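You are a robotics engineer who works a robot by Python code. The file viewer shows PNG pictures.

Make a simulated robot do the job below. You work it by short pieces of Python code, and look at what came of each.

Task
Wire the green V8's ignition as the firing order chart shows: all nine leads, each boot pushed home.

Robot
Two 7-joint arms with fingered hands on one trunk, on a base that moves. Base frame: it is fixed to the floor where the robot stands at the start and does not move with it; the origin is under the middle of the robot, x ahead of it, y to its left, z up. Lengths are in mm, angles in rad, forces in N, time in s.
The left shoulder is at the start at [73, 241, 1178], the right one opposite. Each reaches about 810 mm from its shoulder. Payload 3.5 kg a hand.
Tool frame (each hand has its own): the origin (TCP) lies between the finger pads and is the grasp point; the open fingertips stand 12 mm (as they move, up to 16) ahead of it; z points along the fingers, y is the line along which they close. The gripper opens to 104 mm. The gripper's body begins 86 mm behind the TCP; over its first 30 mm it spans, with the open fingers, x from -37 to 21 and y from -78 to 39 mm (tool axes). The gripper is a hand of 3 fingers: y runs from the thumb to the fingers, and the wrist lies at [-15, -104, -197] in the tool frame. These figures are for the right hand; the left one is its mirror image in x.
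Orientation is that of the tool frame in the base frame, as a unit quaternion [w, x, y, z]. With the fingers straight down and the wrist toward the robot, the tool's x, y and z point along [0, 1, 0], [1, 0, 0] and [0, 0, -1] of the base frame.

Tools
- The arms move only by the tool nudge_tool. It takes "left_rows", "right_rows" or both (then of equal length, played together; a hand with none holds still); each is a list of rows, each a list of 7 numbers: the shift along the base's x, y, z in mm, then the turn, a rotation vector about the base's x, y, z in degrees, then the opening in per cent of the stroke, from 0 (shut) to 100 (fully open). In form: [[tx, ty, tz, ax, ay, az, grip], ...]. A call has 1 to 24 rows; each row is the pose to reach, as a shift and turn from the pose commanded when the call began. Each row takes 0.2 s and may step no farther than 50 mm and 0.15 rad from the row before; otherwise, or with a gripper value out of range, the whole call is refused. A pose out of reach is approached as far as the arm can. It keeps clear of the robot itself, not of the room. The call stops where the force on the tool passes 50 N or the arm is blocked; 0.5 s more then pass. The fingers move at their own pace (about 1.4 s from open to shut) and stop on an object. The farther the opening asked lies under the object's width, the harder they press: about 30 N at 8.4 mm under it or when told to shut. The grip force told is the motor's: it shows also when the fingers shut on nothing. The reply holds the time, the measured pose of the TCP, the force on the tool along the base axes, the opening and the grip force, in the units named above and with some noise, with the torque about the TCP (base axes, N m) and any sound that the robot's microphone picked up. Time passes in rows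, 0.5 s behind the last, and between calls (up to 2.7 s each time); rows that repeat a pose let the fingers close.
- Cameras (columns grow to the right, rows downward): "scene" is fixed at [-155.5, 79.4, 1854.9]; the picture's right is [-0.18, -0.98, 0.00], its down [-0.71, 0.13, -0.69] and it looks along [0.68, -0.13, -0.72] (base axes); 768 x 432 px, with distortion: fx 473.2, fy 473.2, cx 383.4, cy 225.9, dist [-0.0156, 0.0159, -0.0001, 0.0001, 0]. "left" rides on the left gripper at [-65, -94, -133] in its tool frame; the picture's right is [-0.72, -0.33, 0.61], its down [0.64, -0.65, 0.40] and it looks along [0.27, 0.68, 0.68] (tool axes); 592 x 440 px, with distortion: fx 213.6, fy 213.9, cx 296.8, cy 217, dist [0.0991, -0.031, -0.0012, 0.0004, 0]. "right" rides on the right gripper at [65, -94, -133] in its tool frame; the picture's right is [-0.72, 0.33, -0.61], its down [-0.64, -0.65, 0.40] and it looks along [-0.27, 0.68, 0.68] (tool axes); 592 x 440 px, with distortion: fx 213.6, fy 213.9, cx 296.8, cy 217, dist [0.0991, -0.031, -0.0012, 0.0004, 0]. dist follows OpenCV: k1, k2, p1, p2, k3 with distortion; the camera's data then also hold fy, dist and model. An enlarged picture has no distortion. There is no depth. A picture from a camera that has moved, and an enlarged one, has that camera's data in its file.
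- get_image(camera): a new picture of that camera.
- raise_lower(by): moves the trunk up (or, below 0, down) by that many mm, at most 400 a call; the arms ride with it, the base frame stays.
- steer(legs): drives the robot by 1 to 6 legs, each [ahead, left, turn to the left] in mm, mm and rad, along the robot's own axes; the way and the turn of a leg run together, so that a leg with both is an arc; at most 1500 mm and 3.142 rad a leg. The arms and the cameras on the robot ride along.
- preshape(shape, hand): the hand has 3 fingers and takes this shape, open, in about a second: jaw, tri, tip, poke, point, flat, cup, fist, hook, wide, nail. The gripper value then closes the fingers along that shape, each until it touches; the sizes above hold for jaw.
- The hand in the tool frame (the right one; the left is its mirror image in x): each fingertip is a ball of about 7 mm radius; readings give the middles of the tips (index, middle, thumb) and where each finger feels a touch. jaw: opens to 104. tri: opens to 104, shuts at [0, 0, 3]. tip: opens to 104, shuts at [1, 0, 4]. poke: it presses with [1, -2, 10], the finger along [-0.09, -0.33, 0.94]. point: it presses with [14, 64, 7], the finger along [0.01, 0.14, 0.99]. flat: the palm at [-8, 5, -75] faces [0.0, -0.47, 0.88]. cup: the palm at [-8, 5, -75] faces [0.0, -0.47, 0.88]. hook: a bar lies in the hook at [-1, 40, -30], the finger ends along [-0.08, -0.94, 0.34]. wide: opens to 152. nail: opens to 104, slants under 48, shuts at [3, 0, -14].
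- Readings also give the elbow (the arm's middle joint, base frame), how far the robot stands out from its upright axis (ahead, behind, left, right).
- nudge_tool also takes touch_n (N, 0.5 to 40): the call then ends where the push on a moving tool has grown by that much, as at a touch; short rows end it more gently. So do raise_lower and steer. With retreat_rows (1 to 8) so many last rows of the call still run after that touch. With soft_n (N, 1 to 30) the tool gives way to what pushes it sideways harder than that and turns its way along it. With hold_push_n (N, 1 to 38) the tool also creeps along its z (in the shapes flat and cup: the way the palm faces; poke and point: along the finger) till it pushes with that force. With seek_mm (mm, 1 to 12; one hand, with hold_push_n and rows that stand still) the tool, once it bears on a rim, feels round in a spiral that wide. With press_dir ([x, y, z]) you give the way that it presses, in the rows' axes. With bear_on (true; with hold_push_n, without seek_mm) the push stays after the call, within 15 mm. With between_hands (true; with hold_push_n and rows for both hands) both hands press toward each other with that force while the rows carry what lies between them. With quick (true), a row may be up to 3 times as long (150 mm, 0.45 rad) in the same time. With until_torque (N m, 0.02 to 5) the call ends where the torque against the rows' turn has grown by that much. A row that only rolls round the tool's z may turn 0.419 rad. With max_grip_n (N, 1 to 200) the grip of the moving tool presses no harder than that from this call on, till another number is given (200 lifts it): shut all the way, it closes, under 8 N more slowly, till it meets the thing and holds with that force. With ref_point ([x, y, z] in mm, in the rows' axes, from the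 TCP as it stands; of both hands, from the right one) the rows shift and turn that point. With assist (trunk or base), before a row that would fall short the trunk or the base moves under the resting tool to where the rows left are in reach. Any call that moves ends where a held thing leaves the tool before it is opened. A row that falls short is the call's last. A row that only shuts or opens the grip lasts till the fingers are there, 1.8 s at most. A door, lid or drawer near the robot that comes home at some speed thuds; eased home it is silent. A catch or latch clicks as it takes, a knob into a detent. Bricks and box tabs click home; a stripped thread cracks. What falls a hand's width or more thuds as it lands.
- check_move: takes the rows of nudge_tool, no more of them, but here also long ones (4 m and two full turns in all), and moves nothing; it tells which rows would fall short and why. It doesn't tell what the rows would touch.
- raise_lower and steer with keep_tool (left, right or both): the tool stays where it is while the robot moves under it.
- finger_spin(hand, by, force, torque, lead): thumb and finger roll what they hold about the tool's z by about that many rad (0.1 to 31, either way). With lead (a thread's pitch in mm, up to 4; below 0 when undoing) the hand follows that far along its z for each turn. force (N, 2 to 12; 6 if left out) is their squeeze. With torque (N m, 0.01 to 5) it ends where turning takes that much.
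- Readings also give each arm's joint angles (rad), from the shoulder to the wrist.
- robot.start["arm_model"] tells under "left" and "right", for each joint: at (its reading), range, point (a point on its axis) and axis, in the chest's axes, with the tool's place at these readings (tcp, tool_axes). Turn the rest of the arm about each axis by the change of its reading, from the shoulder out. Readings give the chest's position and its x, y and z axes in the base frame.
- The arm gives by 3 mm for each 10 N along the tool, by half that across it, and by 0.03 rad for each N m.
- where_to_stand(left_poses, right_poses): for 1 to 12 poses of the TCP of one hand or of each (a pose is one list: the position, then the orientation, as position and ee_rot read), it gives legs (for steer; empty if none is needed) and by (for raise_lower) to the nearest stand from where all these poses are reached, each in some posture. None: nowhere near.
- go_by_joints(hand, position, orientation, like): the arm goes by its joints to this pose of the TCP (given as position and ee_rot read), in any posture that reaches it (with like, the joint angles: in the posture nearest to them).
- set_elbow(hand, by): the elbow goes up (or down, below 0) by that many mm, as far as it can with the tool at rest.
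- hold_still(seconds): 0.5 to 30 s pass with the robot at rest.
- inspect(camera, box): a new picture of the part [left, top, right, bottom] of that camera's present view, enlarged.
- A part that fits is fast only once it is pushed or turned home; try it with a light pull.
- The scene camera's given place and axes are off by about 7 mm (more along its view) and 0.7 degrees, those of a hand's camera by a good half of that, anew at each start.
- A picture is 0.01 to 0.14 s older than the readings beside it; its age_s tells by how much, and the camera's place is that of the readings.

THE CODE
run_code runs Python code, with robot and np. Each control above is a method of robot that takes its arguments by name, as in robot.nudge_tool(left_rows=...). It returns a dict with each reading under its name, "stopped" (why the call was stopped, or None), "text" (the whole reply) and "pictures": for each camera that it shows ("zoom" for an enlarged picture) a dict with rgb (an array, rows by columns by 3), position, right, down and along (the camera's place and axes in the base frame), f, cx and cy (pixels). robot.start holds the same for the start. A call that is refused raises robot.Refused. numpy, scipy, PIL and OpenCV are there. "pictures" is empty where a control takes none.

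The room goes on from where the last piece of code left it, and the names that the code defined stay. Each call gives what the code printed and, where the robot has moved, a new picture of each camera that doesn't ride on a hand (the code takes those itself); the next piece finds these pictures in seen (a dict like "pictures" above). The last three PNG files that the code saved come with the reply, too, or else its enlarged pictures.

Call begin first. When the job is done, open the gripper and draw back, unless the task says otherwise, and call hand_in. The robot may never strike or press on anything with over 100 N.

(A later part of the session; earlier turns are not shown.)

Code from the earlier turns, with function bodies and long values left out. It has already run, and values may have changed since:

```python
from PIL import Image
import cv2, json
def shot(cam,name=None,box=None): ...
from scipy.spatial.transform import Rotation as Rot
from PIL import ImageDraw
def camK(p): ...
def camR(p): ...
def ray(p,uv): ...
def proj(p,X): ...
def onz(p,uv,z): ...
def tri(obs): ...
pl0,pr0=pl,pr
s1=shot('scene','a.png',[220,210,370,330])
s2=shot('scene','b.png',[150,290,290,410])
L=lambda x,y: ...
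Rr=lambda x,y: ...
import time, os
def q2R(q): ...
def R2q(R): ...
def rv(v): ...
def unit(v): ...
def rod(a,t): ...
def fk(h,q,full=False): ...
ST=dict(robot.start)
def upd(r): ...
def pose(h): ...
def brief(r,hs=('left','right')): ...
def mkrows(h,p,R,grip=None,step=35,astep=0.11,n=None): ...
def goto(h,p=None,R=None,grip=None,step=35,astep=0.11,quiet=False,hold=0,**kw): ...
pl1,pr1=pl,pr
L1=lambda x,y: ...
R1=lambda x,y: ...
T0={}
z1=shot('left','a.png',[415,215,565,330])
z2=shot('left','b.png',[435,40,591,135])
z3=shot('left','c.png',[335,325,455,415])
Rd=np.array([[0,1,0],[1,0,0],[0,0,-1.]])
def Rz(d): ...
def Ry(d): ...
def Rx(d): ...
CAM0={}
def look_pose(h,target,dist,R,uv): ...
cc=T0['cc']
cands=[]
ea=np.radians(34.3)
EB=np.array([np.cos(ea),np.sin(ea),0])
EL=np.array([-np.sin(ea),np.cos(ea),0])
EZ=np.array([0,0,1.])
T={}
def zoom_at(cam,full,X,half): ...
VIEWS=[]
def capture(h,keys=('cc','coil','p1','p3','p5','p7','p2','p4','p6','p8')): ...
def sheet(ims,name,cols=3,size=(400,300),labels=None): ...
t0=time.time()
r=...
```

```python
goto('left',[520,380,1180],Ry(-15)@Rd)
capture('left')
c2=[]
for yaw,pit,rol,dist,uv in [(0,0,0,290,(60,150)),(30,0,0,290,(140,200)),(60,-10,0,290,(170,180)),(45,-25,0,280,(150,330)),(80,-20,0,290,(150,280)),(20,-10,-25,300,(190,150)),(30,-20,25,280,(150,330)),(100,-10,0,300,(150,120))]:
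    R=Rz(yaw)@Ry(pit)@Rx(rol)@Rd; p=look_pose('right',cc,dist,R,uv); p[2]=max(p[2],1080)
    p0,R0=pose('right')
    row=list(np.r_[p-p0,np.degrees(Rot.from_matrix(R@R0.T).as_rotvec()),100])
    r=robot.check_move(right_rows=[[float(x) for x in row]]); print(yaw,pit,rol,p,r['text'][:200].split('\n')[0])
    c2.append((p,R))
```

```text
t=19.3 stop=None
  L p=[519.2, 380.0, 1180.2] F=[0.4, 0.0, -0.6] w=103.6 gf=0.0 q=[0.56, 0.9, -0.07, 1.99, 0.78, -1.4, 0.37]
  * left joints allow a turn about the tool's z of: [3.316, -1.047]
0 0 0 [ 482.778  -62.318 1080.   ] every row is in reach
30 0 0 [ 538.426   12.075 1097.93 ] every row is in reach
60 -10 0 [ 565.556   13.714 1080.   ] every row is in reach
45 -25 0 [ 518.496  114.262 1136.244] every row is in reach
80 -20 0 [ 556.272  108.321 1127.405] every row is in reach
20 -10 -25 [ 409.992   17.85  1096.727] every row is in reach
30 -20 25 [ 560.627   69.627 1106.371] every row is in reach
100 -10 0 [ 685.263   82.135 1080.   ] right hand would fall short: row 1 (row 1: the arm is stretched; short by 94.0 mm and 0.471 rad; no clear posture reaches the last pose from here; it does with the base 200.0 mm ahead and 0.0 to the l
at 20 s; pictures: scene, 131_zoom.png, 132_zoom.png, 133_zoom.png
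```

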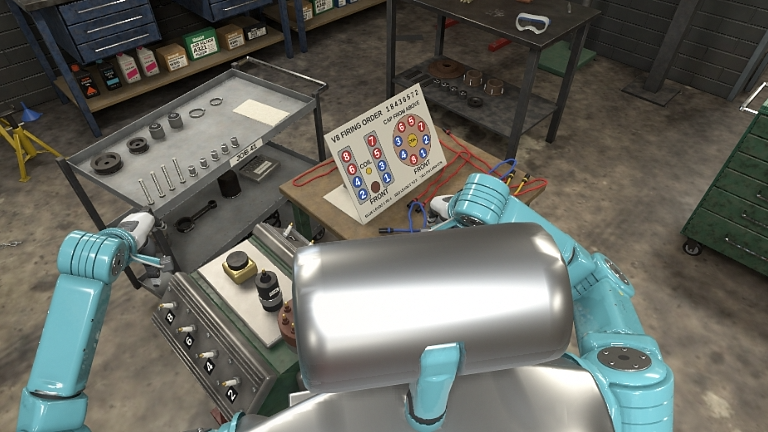

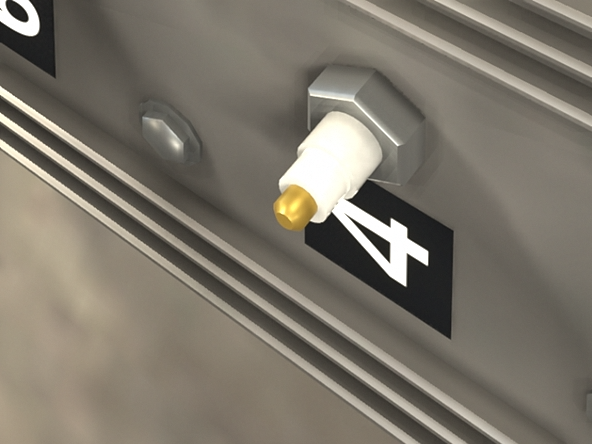

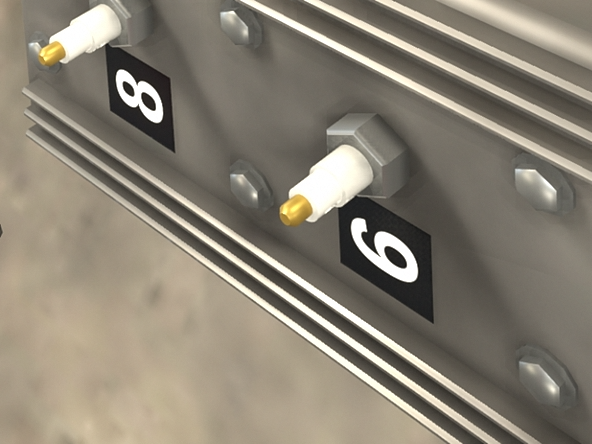

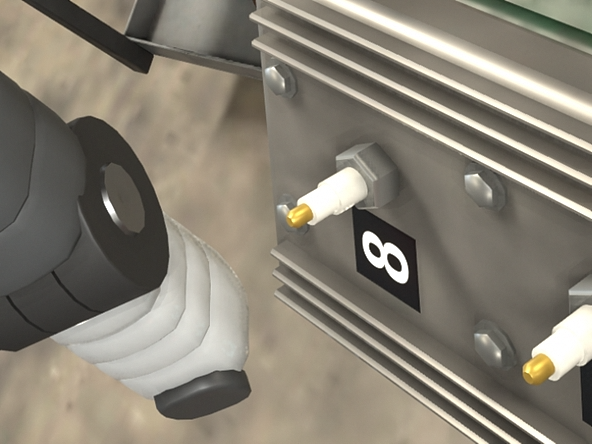

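```python
n0=len(VIEWS)
for i in [0,5,1,6,2,4,3]:
    p,R=c2[i]
    r=goto('right',p,R,quiet=True)
    if r['stopped']: break
    capture('right')
brief(r)
sheet([v['full']['rgb'] for v in VIEWS[n0:]],'a.png')
```

```text
t=33.9 stop=None
  L p=[519.4, 380.1, 1180.0] F=[0.2, -0.2, 0.4] w=103.6 gf=0.1 q=[0.56, 0.9, -0.07, 1.99, 0.78, -1.4, 0.37]
  R p=[519.0, 116.5, 1135.9] F=[-0.4, 0.6, 0.5] w=103.8 gf=0.1 q=[1.1, 0.19, -1.14, 1.68, 0.52, -0.95, 0.59]
  * right joints allow a turn about the tool's z of: [2.094, -1.92]
at 34 s; pictures: scene, a.png
```

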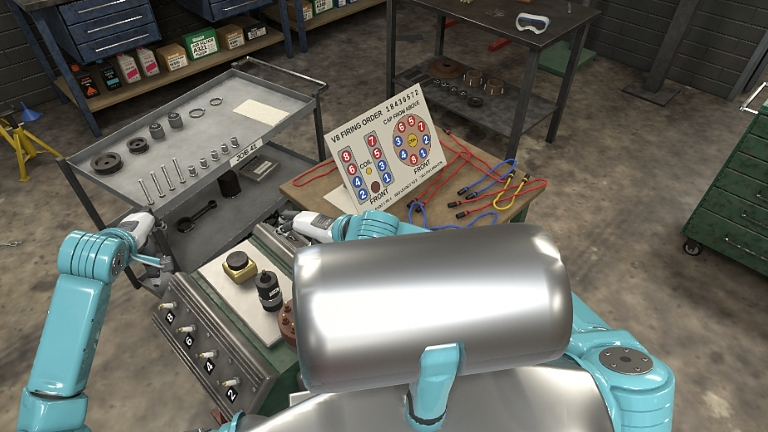

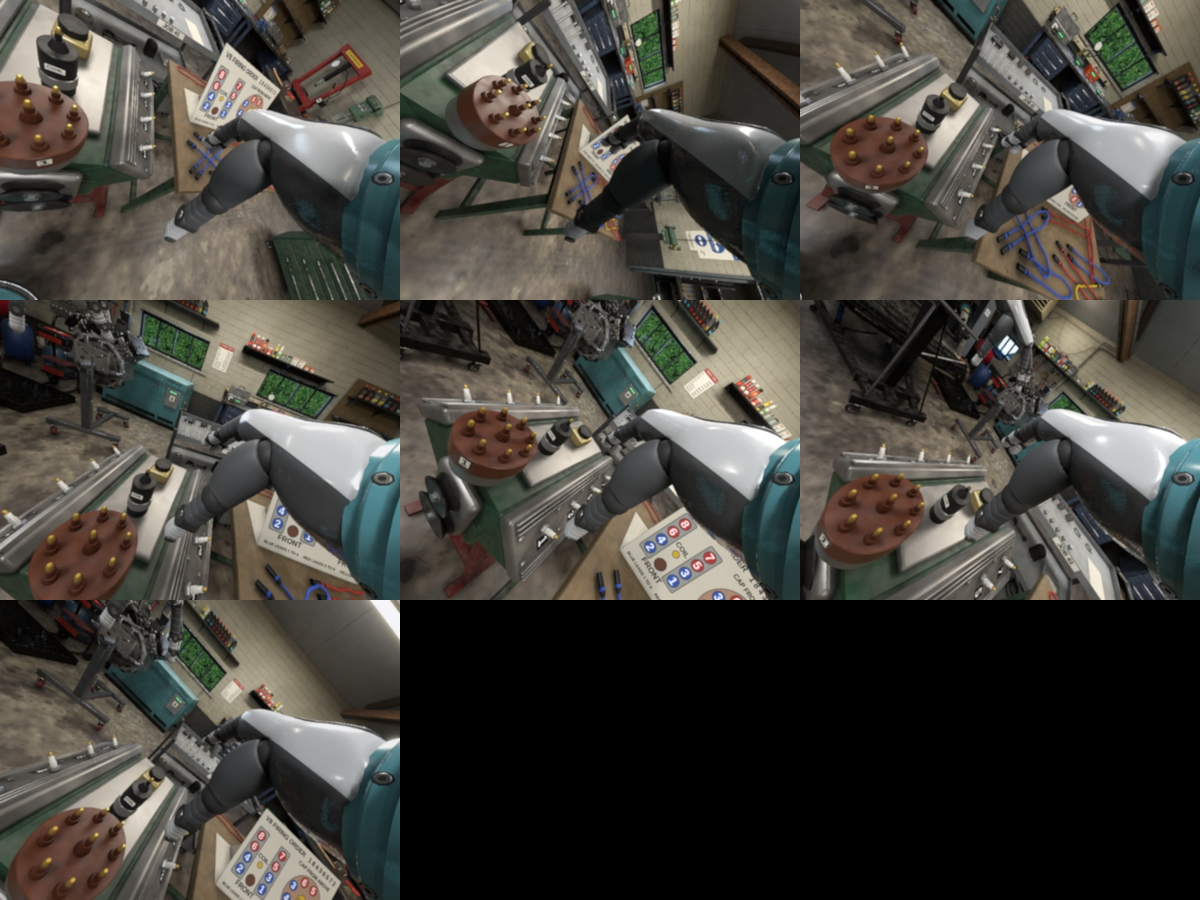

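```python
from scipy import ndimage as ndi
from scipy.optimize import least_squares
def yellow(rgb):
    hsv=cv2.cvtColor(rgb,cv2.COLOR_RGB2HSV)
    m=(hsv[...,0]>=16)&(hsv[...,0]<=34)&(hsv[...,1]>105)&(hsv[...,2]>70)
    m=cv2.morphologyEx(m.astype(np.uint8),cv2.MORPH_CLOSE,np.ones((5,5),np.uint8))
    m=cv2.morphologyEx(m,cv2.MORPH_OPEN,np.ones((3,3),np.uint8))
    return m
def blobs(rgb):
    m=yellow(rgb); lab,n=ndi.label(m); out=[]
    for i in range(1,n+1):
        ys,xs=np.nonzero(lab==i)
        if len(xs)<25: continue
        if xs.min()==0 or ys.min()==0 or xs.max()==rgb.shape[1]-1 or ys.max()==rgb.shape[0]-1: continue
        hull=cv2.convexHull(np.c_[xs,ys].astype(np.int32)); M=cv2.moments(hull)
        if M['m00']<10: continue
        out.append((M['m10']/M['m00'],M['m01']/M['m00'],M['m00']))
    return out
OBS=[]; ims=[]
for vi,v in enumerate(VIEWS):
    for zk,z in v['z'].items():
        bl=blobs(z['rgb'])
        keys=[k for k in T if k[0]=='c' and k!='coil'] if zk=='cc' else [zk]
        im=Image.fromarray(z['rgb']); dr=ImageDraw.Draw(im)
        for k in keys:
            uv=proj(z,T[k])[0]; dz=(T[k]-z['position'])@z['along']; s=z['f']/dz
            best=None
            for b in bl:
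                d=np.hypot(b[0]-uv[0],b[1]-uv[1])/s; a=b[2]/s/s
                if d<11 and 15<a<130 and (best is None or d<best[0]): best=(d,b,a)
            if best:
                OBS.append((vi,z,k,np.array(best[1][:2]),best[2])); x,y=best[1][:2]; dr.ellipse([x-3,y-3,x+3,y+3],fill=(0,0,255))
        if zk=='cc': ims.append(im)
print(len(OBS))
sheet(ims,'a.png',cols=4,size=(330,248))
KEYS=list(T)
def corr(p,h,x):
    # x: 6 numbers, shift (camera axes, mm) and turn (camera axes, rad)
    R=camR(p); q=dict(p); q['position']=np.array(p['position'])+R@x[:3]; R2=R@rv(x[3:6])
    q['right'],q['down'],q['along']=R2.T; return q
def resid(x,obs):
    res=[]
    for vi,z,k,uv,a in obs:
        h=VIEWS[vi]['h']; c=x[:6] if h=='left' else x[6:12]
        R=camR(z); pos=z['position']+R@c[:3]; R=R@rv(c[3:6])
        X=x[12+3*KEYS.index(k):15+3*KEYS.index(k)]
        Xc=R.T@(X-pos); v=np.array([(uv[0]-z['cx'])/z['f'],(uv[1]-z['cy'])/z['f'],1]); v/=np.linalg.norm(v)
        res+=list(np.cross(v,Xc))
    res+=list(x[:3]/4*0.5)+list(x[6:9]/4*0.5)+list(x[3:6]/0.007*0.5)+list(x[9:12]/0.007*0.5)
    return np.array(res)
x0=np.r_[np.zeros(12),np.concatenate([T[k] for k in KEYS])]
sol=least_squares(resid,x0,args=(OBS,),loss='soft_l1',f_scale=0.7,x_scale=np.r_[[1,1,1,.003,.003,.003]*2,np.ones(len(x0)-12)])
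x=sol.x; print(x[:6],x[6:12])
e=resid(x,OBS)[:-12].reshape(-1,3); en=np.linalg.norm(e,axis=1)
for i,k in enumerate(KEYS): print(k,x[12+3*i:15+3*i],[round(en[j],1) for j,o in enumerate(OBS) if o[2]==k])
```

```text
206
[ 3.078 -3.675 -6.663 -0.    -0.002 -0.005] [0.757 1.821 1.216 0.005 0.005 0.003]
cc [487.171 134.275 976.861] [np.float64(1.5), np.float64(0.4), np.float64(0.4), np.float64(0.8), np.float64(0.5), np.float64(0.8), np.float64(0.9), np.float64(1.7), np.float64(1.0), np.float64(0.0), np.float64(0.4), np.float64(0.6), np.float64(0.7), np.float64(0.5), np.float64(1.7)]
coil [610.921 217.642 976.56 ] [np.float64(1.4), np.float64(0.4), np.float64(1.1), np.float64(0.6), np.float64(0.5), np.float64(1.0), np.float64(0.8), np.float64(0.6), np.float64(0.5), np.float64(0.4), np.float64(0.9), np.float64(0.8)]
c8 [445.201 125.601 968.967] [np.float64(1.5), np.float64(0.4), np.float64(0.4), np.float64(0.8), np.float64(0.4), np.float64(0.9), np.float64(0.3), np.float64(0.4), np.float64(0.7)]
c4 [451.646 157.892 968.761] [np.float64(0.4), np.float64(0.6), np.float64(0.7), np.float64(0.4), np.float64(0.4), np.float64(0.6), np.float64(0.1)]
c3 [478.709 176.28  968.838] [np.float64(1.7), np.float64(0.4), np.float64(0.5), np.float64(0.7), np.float64(0.6), np.float64(0.8), np.float64(0.3), np.float64(0.2), np.float64(0.5), np.float64(0.5), np.float64(0.3), np.float64(2.0)]
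c6 [510.929 170.144 968.575] [np.float64(1.7), np.float64(0.5), np.float64(0.7), np.float64(0.8), np.float64(0.8), np.float64(0.7), np.float64(1.6), np.float64(1.1), np.float64(0.2), np.float64(0.4), np.float64(0.6), np.float64(0.6), np.float64(0.3), np.float64(1.7)]
c5 [529.245 142.811 968.609] [np.float64(1.6), np.float64(0.3), np.float64(0.5), np.float64(0.9), np.float64(0.5), np.float64(0.8), np.float64(1.0), np.float64(1.7), np.float64(1.2), np.float64(0.2), np.float64(0.3), np.float64(0.7), np.float64(0.5), np.float64(0.5), np.float64(1.9)]
c7 [522.889 110.602 968.651] [np.float64(1.5), np.float64(0.4), np.float64(0.4), np.float64(0.9), np.float64(0.5), np.float64(0.8), np.float64(0.9), np.float64(1.7), np.float64(1.2), np.float64(0.2), np.float64(0.4), np.float64(0.8), np.float64(0.7), np.float64(1.5)]
c2 [495.548  92.063 968.993] [np.float64(1.3), np.float64(0.3), np.float64(0.4), np.float64(1.0), np.float64(0.2), np.float64(1.0), np.float64(0.6), np.float64(1.0), np.float64(0.0), np.float64(0.3), np.float64(0.7)]
c1 [463.849  98.603 968.977] [np.float64(0.4), np.float64(0.5), np.float64(0.5), np.float64(0.6), np.float64(1.1), np.float64(1.5), np.float64(0.2), np.float64(0.2)]
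p1 [640.435 -13.03  844.818] [np.float64(1.5), np.float64(0.3), np.float64(0.4), np.float64(0.9), np.float64(0.8), np.float64(0.8), np.float64(0.8), np.float64(2.0), np.float64(1.3), np.float64(0.5), np.float64(0.6), np.float64(0.7), np.float64(0.5)]
p3 [723.184  42.762 844.672] [np.float64(1.5), np.float64(0.3), np.float64(0.5), np.float64(0.8), np.float64(0.8), np.float64(1.1), np.float64(1.0), np.float64(2.0), np.float64(0.3), np.float64(1.3), np.float64(0.6), np.float64(0.6), np.float64(1.0), np.float64(1.5)]
p5 [806.024  98.705 844.534] [np.float64(1.5), np.float64(0.2), np.float64(0.7), np.float64(0.8), np.float64(0.6), np.float64(1.2), np.float64(2.0), np.float64(0.2), np.float64(1.3), np.float64(0.5), np.float64(0.6), np.float64(1.3), np.float64(1.3), np.float64(0.3)]
p7 [888.744 154.337 844.198] [np.float64(1.4), np.float64(0.2), np.float64(0.6), np.float64(0.8), np.float64(1.0), np.float64(1.0), np.float64(2.1), np.float64(0.5), np.float64(1.3), np.float64(0.4), np.float64(0.2), np.float64(1.7)]
p2 [408.348 330.42  846.385] [np.float64(1.7), np.float64(0.2), np.float64(0.7), np.float64(0.7), np.float64(1.7), np.float64(0.8), np.float64(0.8), np.float64(0.5)]
p4 [490.754 386.676 846.041] [np.float64(2.0), np.float64(1.0), np.float64(1.1), np.float64(1.3), np.float64(0.3), np.float64(0.3), np.float64(0.9), np.float64(0.5), np.float64(0.8), np.float64(2.1)]
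p6 [573.605 442.644 845.697] [np.float64(1.4), np.float64(0.3), np.float64(1.1), np.float64(0.3), np.float64(0.2), np.float64(0.9), np.float64(0.4), np.float64(0.5), np.float64(2.3)]
p8 [656.289 498.442 845.467] [np.float64(1.5), np.float64(0.3), np.float64(1.0), np.float64(0.2), np.float64(0.2), np.float64(1.3), np.float64(0.4), np.float64(0.6), np.float64(2.2)]
at 34 s; pictures: a.png
```

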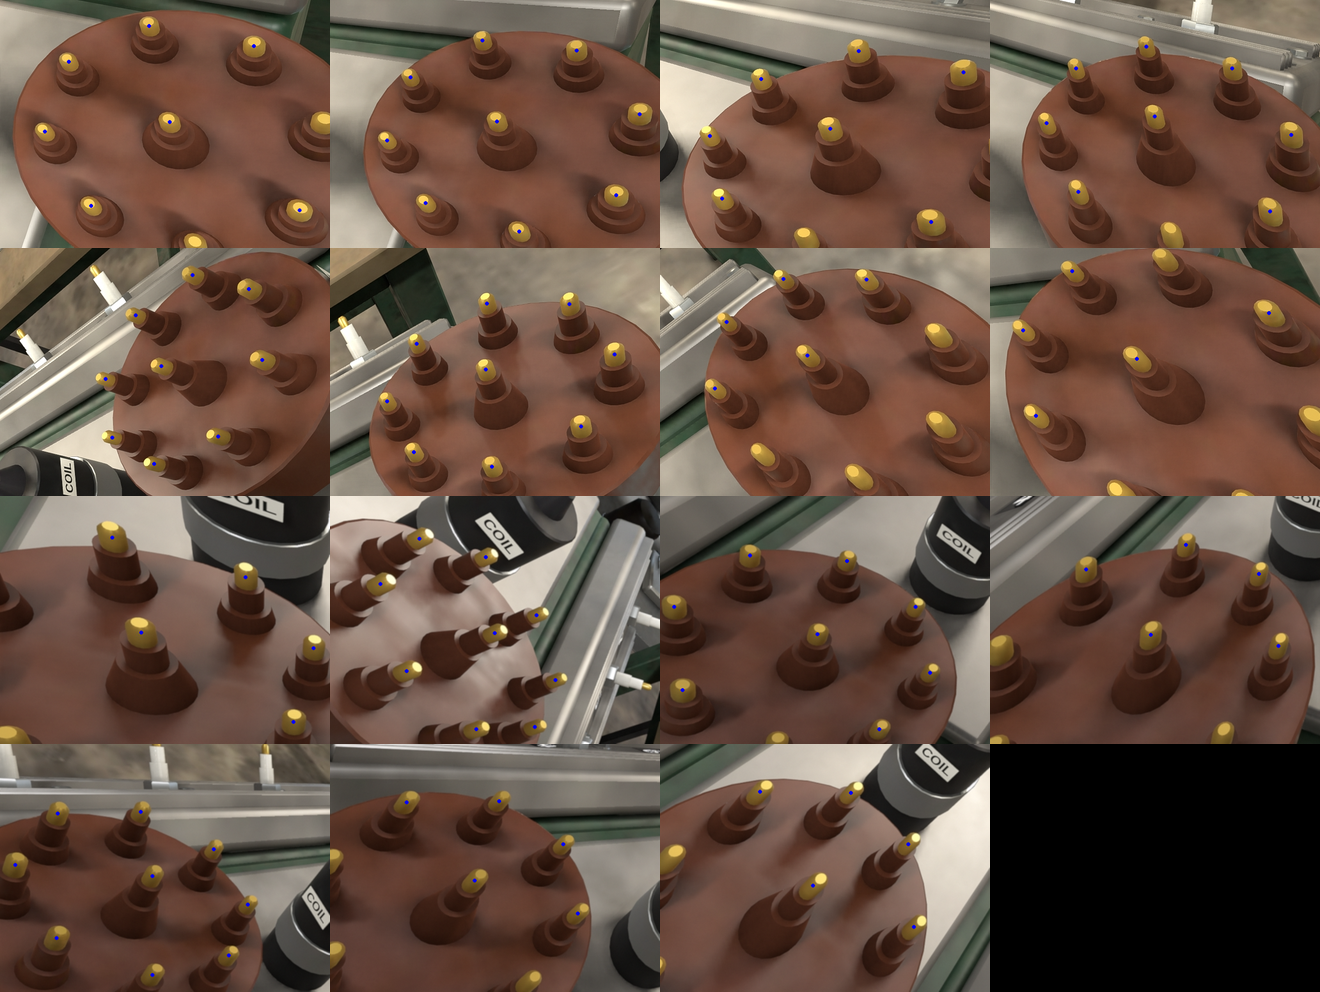

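```python
CALX={'left':x[:6].copy(),'right':x[6:12].copy()}
D=[];t0=time.time()
for i in range(8):
    r=upd(robot.hold_still(seconds=0.5)); p=shot('right')
    pt,Rt=pose('right')
    if i==0: R00=Rt; Rc0=camR(p)
    qf,Rf=fk('right',ST['right_joint angles']); C=np.array(ST['chest axes']).T
    D.append(np.r_[pt,Rot.from_matrix(Rt@R00.T).as_rotvec()*1000,p['position'],Rot.from_matrix(camR(p)@Rc0.T).as_rotvec()*1000,C@qf+ST['chest position'],ST['robot x, y, heading']])
D=np.array(D); print(D-D.mean(0)); print(D.std(0)); print(time.time()-t0)
print(ST['right_ee_rot'],p['right'],p['position'])
for h in ('left','right'):
    A=np.array([np.r_[v['pose'][1].T@(v['full']['position']-v['pose'][0]),1000*Rot.from_matrix(CAM0[h][1].T@v['pose'][1].T@camR(v['full'])).as_rotvec()] for v in VIEWS if v['h']==h]); print(A)
```

```text
[[ 0.    -0.087  0.075  0.     0.     0.     0.    -0.     0.    -0.01  -0.049 -0.06   0.013  0.     0.     0.     0.     0.   ]
 [ 0.     0.013  0.075  0.     0.     0.     0.    -0.     0.     0.006 -0.014  0.005 -0.087  0.     0.     0.     0.     0.   ]
 [ 0.     0.013 -0.025  0.     0.     0.     0.    -0.     0.    -0.017  0.027  0.005  0.013  0.     0.     0.     0.     0.   ]
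 [ 0.     0.013 -0.025  0.     0.     0.     0.    -0.     0.    -0.017  0.043  0.028  0.013  0.     0.     0.     0.     0.   ]
 [ 0.     0.013 -0.025  0.     0.     0.     0.    -0.     0.     0.006 -0.014  0.005  0.013  0.     0.     0.     0.     0.   ]
 [ 0.     0.013 -0.025  0.     0.     0.     0.    -0.     0.     0.006 -0.014  0.005  0.013  0.     0.     0.     0.     0.   ]
 [ 0.     0.013 -0.025  0.     0.     0.     0.    -0.     0.    -0.017  0.027  0.005  0.013  0.     0.     0.     0.     0.   ]
 [ 0.     0.013 -0.025  0.     0.     0.     0.    -0.     0.     0.043 -0.006  0.005  0.013  0.     0.     0.     0.     0.   ]]
[0.    0.033 0.043 0.    0.    0.    0.    0.    0.    0.019 0.028 0.024 0.033 0.    0.    0.    0.    0.   ]
19.209449529647827
[0.083, 0.371, 0.902, 0.204] [ 0.535 -0.485  0.692] [ 371.6   61.1 1214.4]
[[ -66.2    -95.373 -131.731   -0.061   -1.735    0.619]
 [ -66.088  -94.158 -133.476   -1.762   -1.33     1.041]
 [ -66.233  -94.905 -131.986    0.186   -3.385    1.845]
 [ -65.399  -93.295 -133.292   -1.642   -5.858   -0.535]
 [ -66.502  -93.299 -134.415   -0.11    -0.88     1.311]
 [ -64.59   -94.209 -133.272    2.032   -4.238    2.63 ]
 [ -66.335  -93.218 -131.663    1.105   -2.826    0.317]
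 [ -63.09   -94.631 -132.596   -0.113   -4.186    0.391]
 [ -65.294  -94.418 -132.813   -1.746   -0.968    0.47 ]]
[[  66.058  -95.502 -132.872   -2.449   -0.383    1.246]
 [  64.863  -95.773 -133.008    0.471   -0.164    0.043]
 [  64.534  -95.338 -132.697   -2.393    1.372    1.115]
 [  64.699  -94.917 -132.522   -0.54     1.016    1.399]
 [  64.184  -94.132 -133.15     1.611    0.361    3.163]
 [  65.381  -94.756 -132.104    1.386    1.346    0.084]
 [  66.017  -95.292 -132.497   -0.786   -0.263    2.743]]
at 39 s; pictures: scene
```

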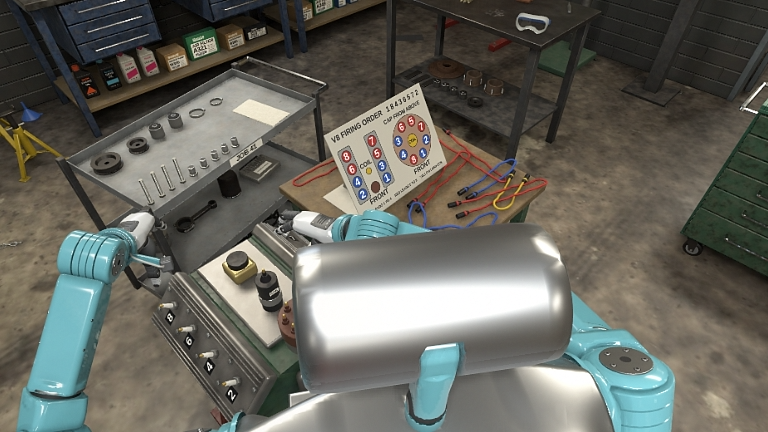

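```python
def orth(M):
    U,_,Vt=np.linalg.svd(np.array(M,float)); return U@Vt
def fkpose(h,st):
    p,R=fk(h,st[h+'_joint angles']); C=orth(np.array(st['chest axes']).T); return C@p+st['chest position'],C@R
def srcpose(v,src):
    h=v['h']; c,Rc=CAM0[h]
    if src=='cam': return np.array(v['full']['position']),camR(v['full'])
    p,R=v['pose'] if src=='tcp' else fkpose(h,v['st'])
    return p+R@c,R@Rc
Ovi=np.array([o[0] for o in OBS]); Ok=np.array([KEYS.index(o[2]) for o in OBS])
Ov=np.array([unit([(o[3][0]-o[1]['cx'])/o[1]['f'],(o[3][1]-o[1]['cy'])/o[1]['f'],1]) for o in OBS])
Oh=np.array([VIEWS[o[0]]['h']=='right' for o in OBS]).astype(int)
def fit(src,perview=None):
    PP=[srcpose(v,src) for v in VIEWS]; nv=len(VIEWS)
    def res(x):
        Xs=x[12:12+54].reshape(-1,3); ps=[];Rs=[]
        for i,v in enumerate(VIEWS):
            c=x[:6] if v['h']=='left' else x[6:12]
            if perview: c=c+x[66+6*i:72+6*i]
            p,R=PP[i]; ps.append(p+R@c[:3]); Rs.append(R@rv(c[3:]))
        ps=np.array(ps);Rs=np.array(Rs)
        Xc=np.einsum('nji,nj->ni',Rs[Ovi],Xs[Ok]-ps[Ovi])
        r=np.cross(Ov,Xc).ravel()/0.2
        pr=[x[:12]/np.array([4,4,4,.007,.007,.007]*2)]
        if perview: pr.append(x[66:]/np.array(perview*nv))
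        return np.r_[r,np.concatenate(pr)]
    x0=np.r_[np.zeros(12),np.concatenate([T[k] for k in KEYS])]
    xs=np.r_[[1,1,1,.003,.003,.003]*2,np.ones(54)]
    if perview: x0=np.r_[x0,np.zeros(6*nv)]; xs=np.r_[xs,[1,1,1,.003,.003,.003]*nv]
    s=least_squares(res,x0,loss='soft_l1',f_scale=3,x_scale=xs)
    e=np.linalg.norm(res(s.x)[:3*len(OBS)].reshape(-1,3)*0.2,axis=1)
    print(src,'median',np.median(e),'rms',np.sqrt((e**2).mean()),s.x[:3],s.x[3:6]*1000,s.x[6:9],s.x[9:12]*1000,'cc',s.x[12:15]); return s.x
for src in ('cam','tcp','fk'): fit(src)
for src in ('cam','tcp','fk'):
    xx=fit(src,[.7,.7,.7,.002,.002,.002]); pv=xx[66:].reshape(-1,6)*[1,1,1,1000,1000,1000]; print(pv.std(0))
print(np.array([np.r_[fkpose(v['h'],v['st'])[0]-v['pose'][0],1000*Rot.from_matrix(fkpose(v['h'],v['st'])[1]@v['pose'][1].T).as_rotvec()] for v in VIEWS]))
```

```text
cam median 0.6764811894003491 rms 0.9566116840873928 [ 3.065 -3.668 -6.694] [-0.282 -1.994 -5.195] [0.722 1.862 1.197] [4.736 5.389 3.496] cc [487.162 134.264 976.835]
tcp median 0.6013467507714247 rms 0.732195764194449 [ 1.247 -4.17  -8.211] [ 4.916 -5.399 -0.941] [-0.392  1.548  0.216] [ 4.216 12.189  5.421] cc [487.583 134.43  976.665]
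fk median 0.707348758507885 rms 0.8674902706533479 [ 0.965 -4.214 -7.192] [ 2.074 -0.996 -3.286] [-0.017  0.701  0.266] [0.295 7.397 4.86 ] cc [485.97  134.197 977.349]
cam median 0.06543718288982424 rms 0.12885636611500828 [ 2.746 -3.216 -7.363] [ 1.7   -1.969 -3.541] [-0.462  2.06   1.494] [5.368 8.019 3.707] cc [487.013 134.456 976.688]
[0.614 0.553 0.427 0.648 0.796 0.946]
tcp median 0.06673541921112772 rms 0.12958114128336579 [ 1.407 -3.973 -7.814] [ 3.632 -4.9   -1.323] [-0.641  1.919  0.595] [ 4.333 10.67   5.9  ] cc [487.402 134.548 976.331]
[0.407 0.381 0.484 0.775 0.956 0.864]
fk median 0.06678203619742284 rms 0.12740000933640336 [ 1.684 -3.544 -7.567] [ 2.537 -3.093 -2.622] [-0.991  1.378  0.439] [3.454 8.629 4.703] cc [485.691 134.533 977.031]
[0.249 0.435 0.368 0.926 0.879 0.999]
[[-0.47   0.535 -1.362  2.114  1.147 -0.563]
 [-1.052 -0.875  0.819  1.942  2.021 -1.245]
 [-1.057 -0.949 -0.394  1.586  0.572 -0.709]
 [-0.76   0.532  0.145  0.543  2.03   4.073]
 [-1.142 -1.365  1.286 -0.145  2.545  0.003]
 [-0.168 -0.055  0.885 -0.382 -1.446  0.981]
 [-1.063 -2.14  -0.177 -0.582 -0.34  -0.433]
 [-0.257  0.359  0.611 -0.444 -3.058  1.832]
 [-0.371 -0.397  0.13  -2.532 -0.105  0.994]
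 [-1.598  0.305  0.52   0.08   1.446 -0.573]
 [-0.855  0.265  0.495  0.926 -1.418  1.791]
 [-0.648 -0.516 -0.513 -1.714  1.542 -2.845]
 [-0.148  0.73  -0.699  0.313 -1.647  1.914]
 [ 0.232  0.041 -0.035  1.507  1.409 -0.957]
 [-0.505  1.931 -0.622  2.19   0.451  1.019]
 [ 0.081 -0.091 -0.355  1.237  0.347 -0.32 ]]
at 39 s; pictures: none, as the robot has not moved
```

```python
# nominal mount as the mean over views
for h in ('left','right'):
    vs=[v for v in VIEWS if v['h']==h]
    c=np.mean([v['pose'][1].T@(v['full']['position']-v['pose'][0]) for v in vs],0)
    Rc=orth(np.mean([v['pose'][1].T@camR(v['full']) for v in vs],0)); CAM0[h]=(c,Rc); print(c)
_src=srcpose
def srcpose(v,src):
    if src!='avg': return _src(v,src)
    P=[_src(v,s) for s in ('cam','tcp','fk')]
    return np.mean([p for p,R in P],0),orth(np.mean([R for p,R in P],0))
fit('avg'); xx=fit('avg',[.4,.4,.4,.0012,.0012,.0012]); print((xx[66:].reshape(-1,6)*[1,1,1,1000,1000,1000]).std(0))
CAM={}
for i,h in enumerate(('left','right')):
    c,Rc=CAM0[h]; d=xx[6*i:6*i+6]; CAM[h]=(c+Rc@d[:3],Rc@rv(d[3:]))
for i,k in enumerate(KEYS): T[k]=xx[12+3*i:15+3*i].copy()
EB=unit(np.r_[(T['p7']-T['p1']+T['p8']-T['p2'])[:2],0]); EL=np.cross(EZ,EB); print(np.degrees(np.arctan2(EB[1],EB[0])))
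E=np.array([EB,EL,EZ])
for k in KEYS: print(k,T[k],E@(T[k]-T['cc']))
# corrected views
for i,v in enumerate(VIEWS):
    p,R=srcpose(v,'avg'); c=(xx[:6] if v['h']=='left' else xx[6:12])+xx[66+6*i:72+6*i]
    for z in [v['full']]+list(v['z'].values()):
        z['raw']=(z['position'],camR(z)) if 'raw' not in z else z['raw']
    v['cam']=(p+R@c[:3],R@rv(c[3:]))
def withcam(z,cam):
    q=dict(z); q['position']=cam[0]; q['right'],q['down'],q['along']=cam[1].T; return q
def rect(pic,center,half,up,size=400):
    # virtual pinhole view looking at center, +-half mm, with 'up' up
    o=np.array(pic['position']); a=unit(center-o); d=np.linalg.norm(center-o); r=unit(np.cross(a,up)); dn=np.cross(a,r)
    f=size/2*d/half; g=(np.arange(size)-(size-1)/2)/f; X,Y=np.meshgrid(g,g)
    V=a+X[...,None]*r+Y[...,None]*dn
    uv=proj(pic,o+V.reshape(-1,3)*100).reshape(size,size,2).astype(np.float32)
    img=cv2.remap(pic['rgb'],uv[...,0],uv[...,1],cv2.INTER_CUBIC)
    return dict(rgb=img,position=o,right=r,down=dn,along=a,f=f,cx=(size-1)/2,cy=(size-1)/2)
def drawcyl(im,pic,P0,ax,prof,col=(0,255,0)):
    dr=ImageDraw.Draw(im); ax=unit(ax); u=unit(np.cross(ax,[.3,.5,.81])); w=np.cross(ax,u); th=np.linspace(0,2*np.pi,33)
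    for s,r in prof:
        uv=proj(pic,P0+s*ax+r*(np.cos(th)[:,None]*u+np.sin(th)[:,None]*w)); dr.line([tuple(a) for a in uv],fill=col,width=1)
AX={k:EZ.copy() for k in KEYS}
for n in range(1,9): AX['p%d'%n]=unit(EZ+(EL if n%2==0 else -EL))
ims=[]
for vi,k in [(9,'p1'),(4,'p1'),(10,'p3'),(2,'p2'),(4,'p2'),(14,'p2'),(10,'cc'),(4,'cc'),(4,'coil')]:
    v=VIEWS[vi]
    if k not in v['z']: continue
    z=withcam(v['z'][k],v['cam']); q=rect(z,T[k]-AX[k]*15,32,AX[k]); im=Image.fromarray(q['rgb'])
    drawcyl(im,q,T[k],AX[k],[(s,0.3) for s in (10,5,0,-5,-10,-20,-30,-40,-50)])
    drawcyl(im,q,T[k],AX[k],[(4,3),(-4,3),(-4,5)],(0,0,255)); ims.append(im)
sheet(ims,'a.png',3,(400,400))
```

```text
[ -65.526  -94.167 -132.805]
[  65.105  -95.102 -132.693]
avg median 0.3955795695762819 rms 0.5117830404321263 [ 2.43  -3.387 -7.3  ] [ 2.436 -1.244 -3.847] [0.176 1.514 0.775] [3.482 8.278 3.642] cc [486.931 134.257 977.051]
avg median 0.06405976586033013 rms 0.1339391771729706 [ 2.501 -2.94  -7.675] [ 2.904 -1.705 -3.064] [-0.464  1.925  0.865] [4.842 9.004 3.864] cc [486.764 134.492 976.696]
[0.238 0.279 0.255 0.344 0.568 0.546]
33.85840490157567
cc [486.764 134.492 976.696] [0. 0. 0.]
coil [611.179 217.939 976.594] [149.808  -0.02   -0.102]
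c8 [444.608 126.037 968.62 ] [-39.718  16.466  -8.076]
c4 [451.009 158.328 968.542] [-16.412  39.714  -8.154]
c3 [478.347 176.661 968.575] [16.504 39.708 -8.121]
c6 [510.582 170.264 968.547] [39.708 16.436 -8.149]
c5 [528.9   142.949 968.572] [ 39.702 -16.452  -8.124]
c7 [522.524 110.681 968.582] [ 16.43  -39.696  -8.115]
c2 [495.209  92.343 968.676] [-16.47  -39.706  -8.02 ]
c1 [462.933  98.732 968.675] [-39.714 -16.418  -8.021]
p1 [639.821 -13.099 845.179] [  44.872 -207.836 -131.517]
p3 [722.686  42.551 845.402] [ 144.689 -207.791 -131.294]
p5 [805.683  98.19  845.468] [ 244.61  -207.829 -131.228]
p7 [888.506 153.812 845.528] [ 344.377 -207.783 -131.168]
p2 [408.361 332.211 845.241] [  45.05   207.871 -131.455]
p4 [491.347 387.812 845.333] [ 144.941  207.808 -131.363]
p6 [574.36  443.569 845.297] [ 244.941  207.859 -131.399]
p8 [657.275 499.148 845.41 ] [ 344.76   207.818 -131.286]
at 39 s; pictures: a.png
```

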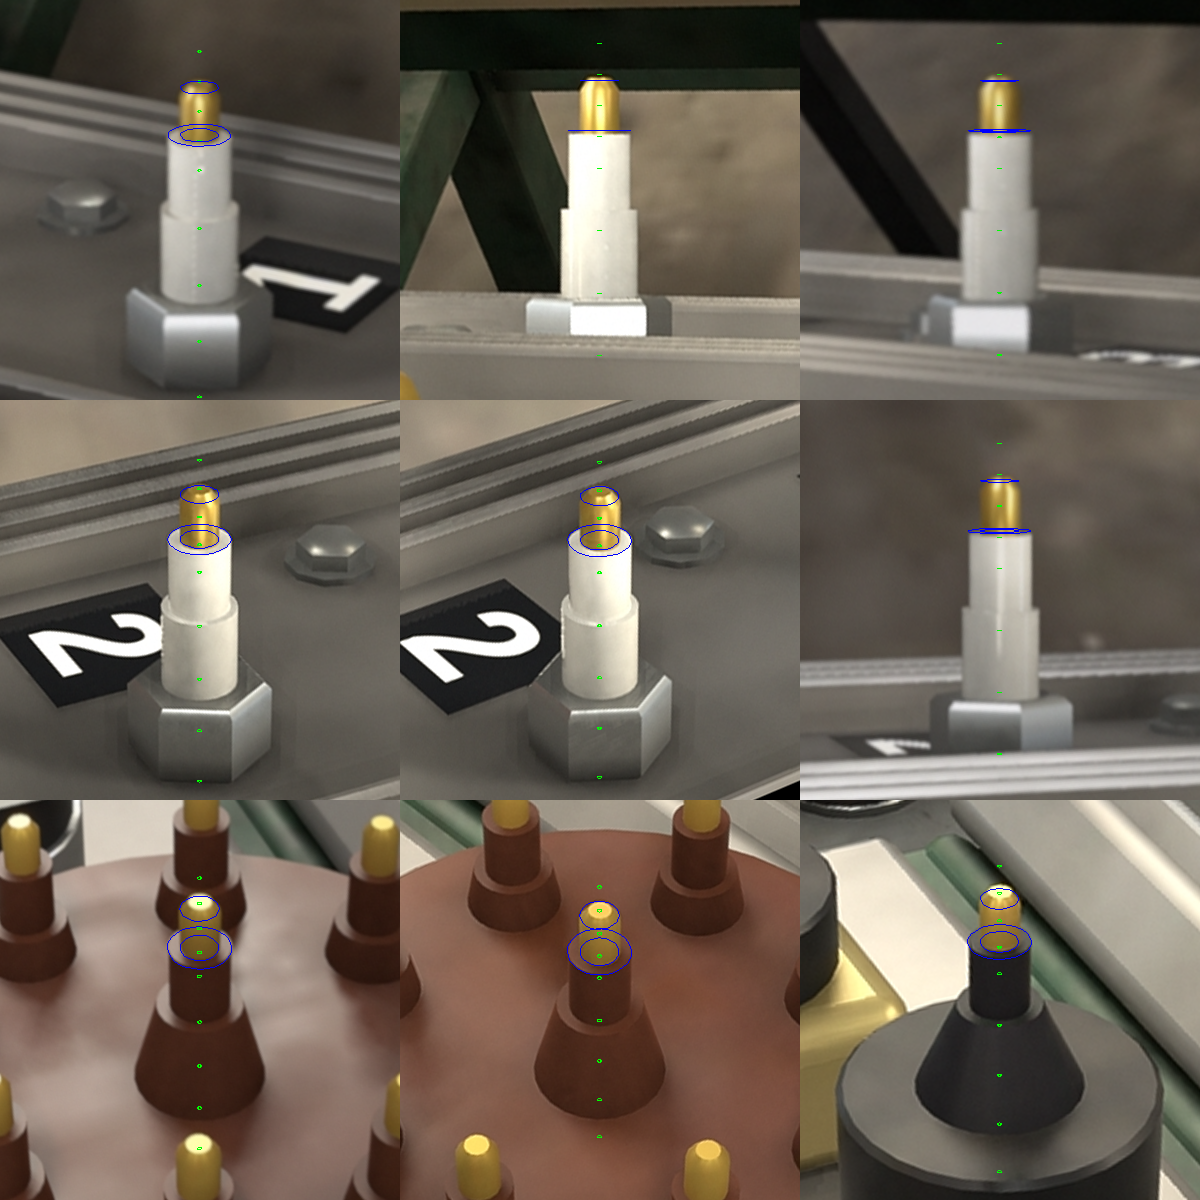

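```python
import pickle
O=np.r_[T['cc'][:2],0.]
def toE(X): return (np.array(X,float)-O)@E.T
def frE(U): return np.array(U,float)@E+O
sob=[]
for z in (s1,s2):
    for b in blobs(z['rgb']):
        ds={k:np.linalg.norm(proj(z,T[k])[0]-b[:2]) for k in KEYS}; k=min(ds,key=ds.get)
        if ds[k]<24 and b[2]<250: sob.append((z,k,np.array(b[:2])))
print([(k,np.round(uv-proj(z,T[k])[0]).tolist()) for z,k,uv in sob])
def sres(c): return np.r_[np.concatenate([proj(corr(z,'s',c),T[k])[0]-uv for z,k,uv in sob])/0.7,c/[5,5,8,.012,.012,.012]]
s=least_squares(sres,np.zeros(6),loss='soft_l1',x_scale=[1,1,1,.003,.003,.003]); SC=s.x; print(SC,np.round(sres(SC)[:-6]*0.7,1))
def bestpose(h,pic=None):
    P=[pose(h),fkpose(h,ST)]
    if pic is not None:
        c,Rc=CAM0[h]; R=camR(pic)@Rc.T; P.append((np.array(pic['position'])-R@c,R))
    return np.mean([p for p,R in P],0),orth(np.mean([R for p,R in P],0))
def cshot(cam,box=None,name=None):
    z=shot(cam,name,box)
    if cam=='scene': return corr(z,'s',SC)
    p,R=bestpose(cam,z); c,Rc=CAM[cam]; q=withcam(z,(p+R@c,R@Rc)); q['tool']=(p,R); return q
sp=corr(robot.start['pictures']['scene'],'s',SC)
for zt in (780,800): print(zt,[toE(onz(sp,uv,zt)).round() for uv in [(279,188),(546,186),(440,128),(416,290)]])
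r=goto('right',[600,-230,1200],Rz(-25)@Ry(-15)@Rd)
goto('left',[560,230,1250],Rz(-45)@Ry(-15)@Rd)
a=cshot('left'); b=cshot('right')
sheet([a['rgb'],b['rgb']],'a.png',2,(740,550))
```

```text
[('cc', [17.0, -9.0]), ('c6', [23.0, 6.0]), ('c1', [-13.0, -9.0]), ('c3', [-11.0, -7.0]), ('cc', [16.0, -9.0]), ('c6', [23.0, 6.0]), ('c1', [-12.0, -8.0]), ('c3', [-11.0, -7.0])]
[   4.995    0.297 -132.882    0.013    0.009    0.01 ] [-6.2  4.6 -6.7 -8.  16.6  0.2 29.2 -0.2 -6.1  4.4 -6.6 -8.1 16.5  0.2 29.2 -0.2]
780 [array([ 605., -309.,  780.]), array([ -104., -1031.,   780.]), array([  432., -1046.,   780.]), array([ -83., -320.,  780.])]
800 [array([ 584., -298.,  800.]), array([ -113., -1007.,   800.]), array([  414., -1021.,   800.]), array([ -92., -308.,  800.])]
t=41.4 stop=None
  R p=[602.0, -232.0, 1202.1] F=[-0.2, -0.4, -0.7] w=103.8 gf=0.0 q=[1.2, 0.5, -0.85, 1.69, 0.31, -1.77, 1.06]
  * right joints allow a turn about the tool's z of: [1.571, -2.269]
t=43.5 stop=None
  L p=[559.5, 230.0, 1250.5] F=[-0.2, 0.5, -0.3] w=103.6 gf=0.1 q=[1.08, 0.63, -0.34, 1.59, 1.25, -1.5, -0.26]
  * left joints allow a turn about the tool's z of: [1.396, -3.142]
at 43 s; pictures: scene, a.png
```

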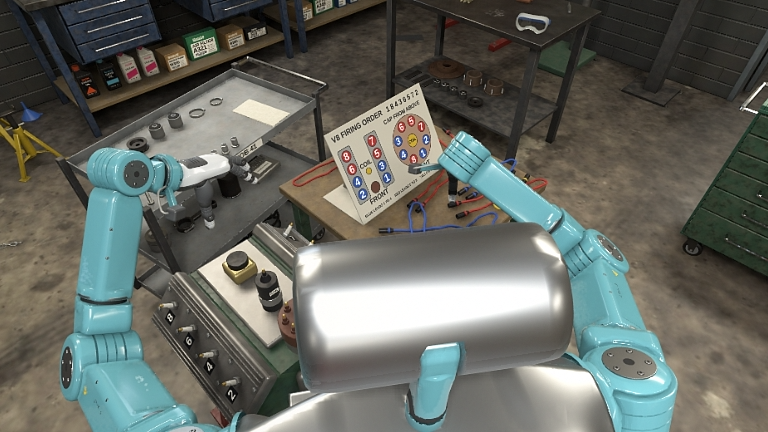

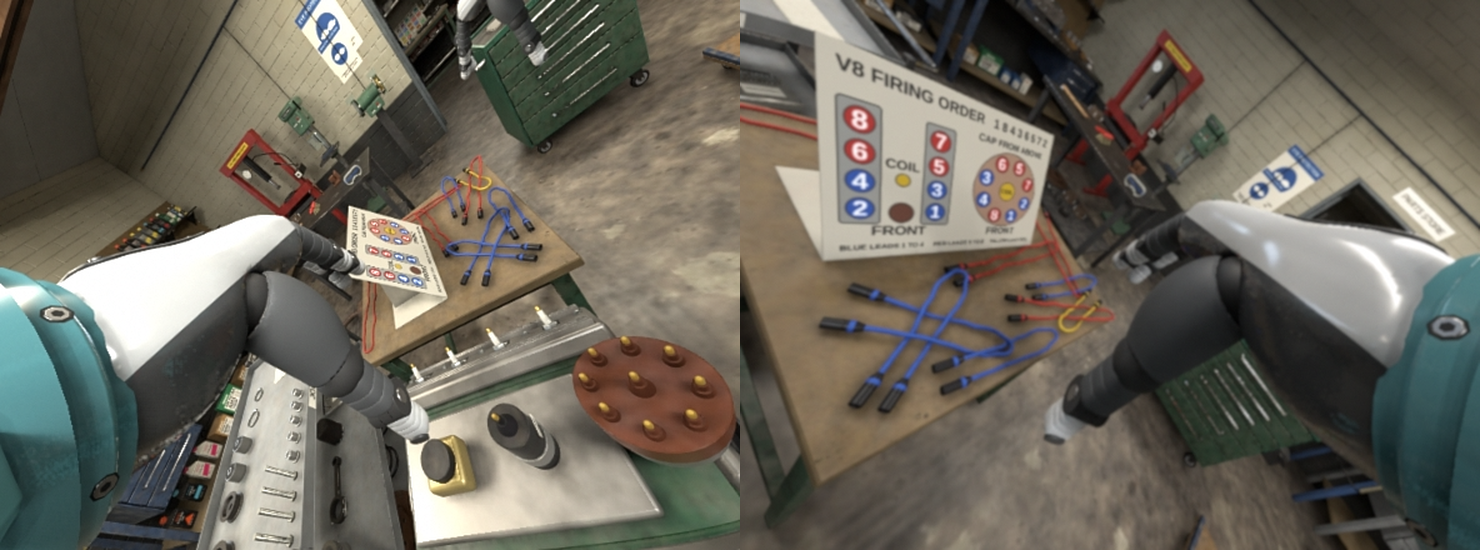

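```python
sob=[(s1,'p1',(618,256)),(s1,'p3',(530,183)),(s1,'p5',(448,116)),(s1,'p7',(372,52)),(s1,'coil',(269,219)),(s1,'cc',(410.5,354)),(s1,'c7',(393,309)),(s1,'c2',(445,309)),(s1,'c1',(479,339)),(s1,'c5',(352,339)),(s1,'c6',(344,384)),(s1,'c3',(377,416)),(s2,'p2',(398,341)),(s2,'p8',(173,57))]
sob=[(z,k,np.array(uv,float)) for z,k,uv in sob]
print([(k,np.round(uv-proj(z,T[k])[0]).tolist()) for z,k,uv in sob])
def sres(c): return np.r_[np.concatenate([proj(corr(z,'s',c),T[k])[0]-uv for z,k,uv in sob])/0.7,c/[5,5,8,.012,.012,.012]]
s=least_squares(sres,np.zeros(6),loss='soft_l1',x_scale=[1,1,1,.003,.003,.003]); SC=s.x; print(SC,np.round(sres(SC)[:-6]*0.7,1))
```

```text
[('p1', [-15.0, 32.0]), ('p3', [-16.0, 31.0]), ('p5', [-17.0, 31.0]), ('p7', [-17.0, 30.0]), ('coil', [-21.0, 35.0]), ('cc', [-19.0, 37.0]), ('c7', [-71.0, 35.0]), ('c2', [-52.0, 5.0]), ('c1', [-13.0, -9.0]), ('c5', [-61.0, 66.0]), ('c6', [-27.0, 81.0]), ('c3', [14.0, 70.0]), ('p2', [-22.0, 44.0]), ('p8', [-23.0, 39.0])]
[ 9.899 -6.016 12.104  0.012  0.001  0.009] [ -0.2  -0.2  -0.3  -0.1   0.1  -0.6   0.2   0.8  -0.4   0.8  -1.    0.2  52.    0.3  33.2  30.6  -6.1  45.3  41.  -29.7   6.8 -44.3 -34.3 -31.7   0.1  -0.6
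  -0.5   0.4]
at 43 s; pictures: none, as the robot has not moved
```

```python
mp={'c7':'c5','c2':'c7','c1':'c2','c5':'c6','c6':'c3','c3':'c4'}
sob=[(z,mp.get(k,k),uv) for z,k,uv in sob]
s=least_squares(sres,np.zeros(6),loss='soft_l1',x_scale=[1,1,1,.003,.003,.003]); SC=s.x; print(SC,np.abs(sres(SC)[:-6]*0.7).max())
sp=corr(robot.start['pictures']['scene'],'s',SC)
V0=withcam(VIEWS[0]['full'],VIEWS[0]['cam'])
h2=lambda x,y:((x-0.5)/2,(y-0.5)/2)
ha=lambda x,y:((x-0.125)/1.25,(y-0.125)/1.25)
X,e=tri([(sp,(279,188)),(V0,h2(634,303)),(a,ha(366,358))]); print(toE(X),e)
X,e=tri([(b,ha(816-740,478)),(a,ha(584,260))]); print(toE(X),e)
X,e=tri([(b,ha(824-740,260)),(a,ha(446,299)),(sp,(363,223)),(V0,h2(838,240))]); print('chart bl',toE(X),e)
X,e=tri([(b,ha(815-740,31)),(sp,(323,136)),(V0,h2(653,103))]); print('chart tl',toE(X),e)
X,e=tri([(b,ha(1054-740,134)),(sp,(418,83)),(a,ha(348,207))]); print('chart tr',toE(X),e)
def ortho(pic,z,u0,u1,v0,v1,res=1.0,grid=100):
    # top view in engine frame: up = +u, left = +v
    us=np.arange(u1,u0,-res); vs=np.arange(v1,v0,-res); Vv,Uu=np.meshgrid(vs,us)
    P=frE(np.stack([Uu,Vv,np.full_like(Uu,z)],-1).reshape(-1,3))
    Xc=(P-pic['position'])@camR(pic); K,d=camK(pic)
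    xy=Xc[:,:2]/np.maximum(Xc[:,2:],1e-6); r2=(xy**2).sum(1); ok=(Xc[:,2]>0)&((r2<3.2)|(not np.any(d)))
    f=1+d[0]*r2+d[1]*r2**2
    xd=xy[:,0]*f+2*d[2]*xy[:,0]*xy[:,1]+d[3]*(r2+2*xy[:,0]**2); yd=xy[:,1]*f+d[2]*(r2+2*xy[:,1]**2)+2*d[3]*xy[:,0]*xy[:,1]
    mx=np.where(ok,K[0,0]*xd+K[0,2],-10).reshape(Uu.shape).astype(np.float32); my=np.where(ok,K[1,1]*yd+K[1,2],-10).reshape(Uu.shape).astype(np.float32)
    im=Image.fromarray(cv2.remap(pic['rgb'],mx,my,cv2.INTER_CUBIC)); dr=ImageDraw.Draw(im)
    if grid:
        for u in np.arange(np.ceil(u0/grid)*grid,u1,grid):
            dr.text((2,(u1-u)/res-5),'%d'%u,fill=(0,255,0))
            for v in np.arange(np.ceil(v0/grid)*grid,v1,grid):
                x,y=(v1-v)/res,(u1-u)/res; dr.line([x-3,y,x+3,y],fill=(0,255,0)); dr.line([x,y-3,x,y+3],fill=(0,255,0))
        for v in np.arange(np.ceil(v0/grid)*grid,v1,grid): dr.text(((v1-v)/res-10,2),'%d'%v,fill=(0,255,0))
    return im
goto('right',[480,-330,1150],Rz(-25)@Ry(-15)@Rd,quiet=True)
zs=cshot('scene',[270,100,560,300])
ortho(zs,800.,-150.,700.,-1150.,-250.,1.0).save('a.png')
```

```text
[ 6.818 -4.409 11.633  0.013  0.004  0.008] 0.884819371902779
[ 451.286 -247.166  896.452] [3.808 8.264 4.576]
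[ -70.073 -308.622  791.708] [5.096 5.096]
chart bl [ 225.252 -387.994  803.749] [3.353 2.867 3.87  2.167]
chart tl [ 367.631 -379.165 1067.259] [2.873 2.405 2.523]
chart tr [ 389.149 -804.102 1063.846] [2.288 2.149 1.266]
at 45 s; pictures: scene, a.png
```

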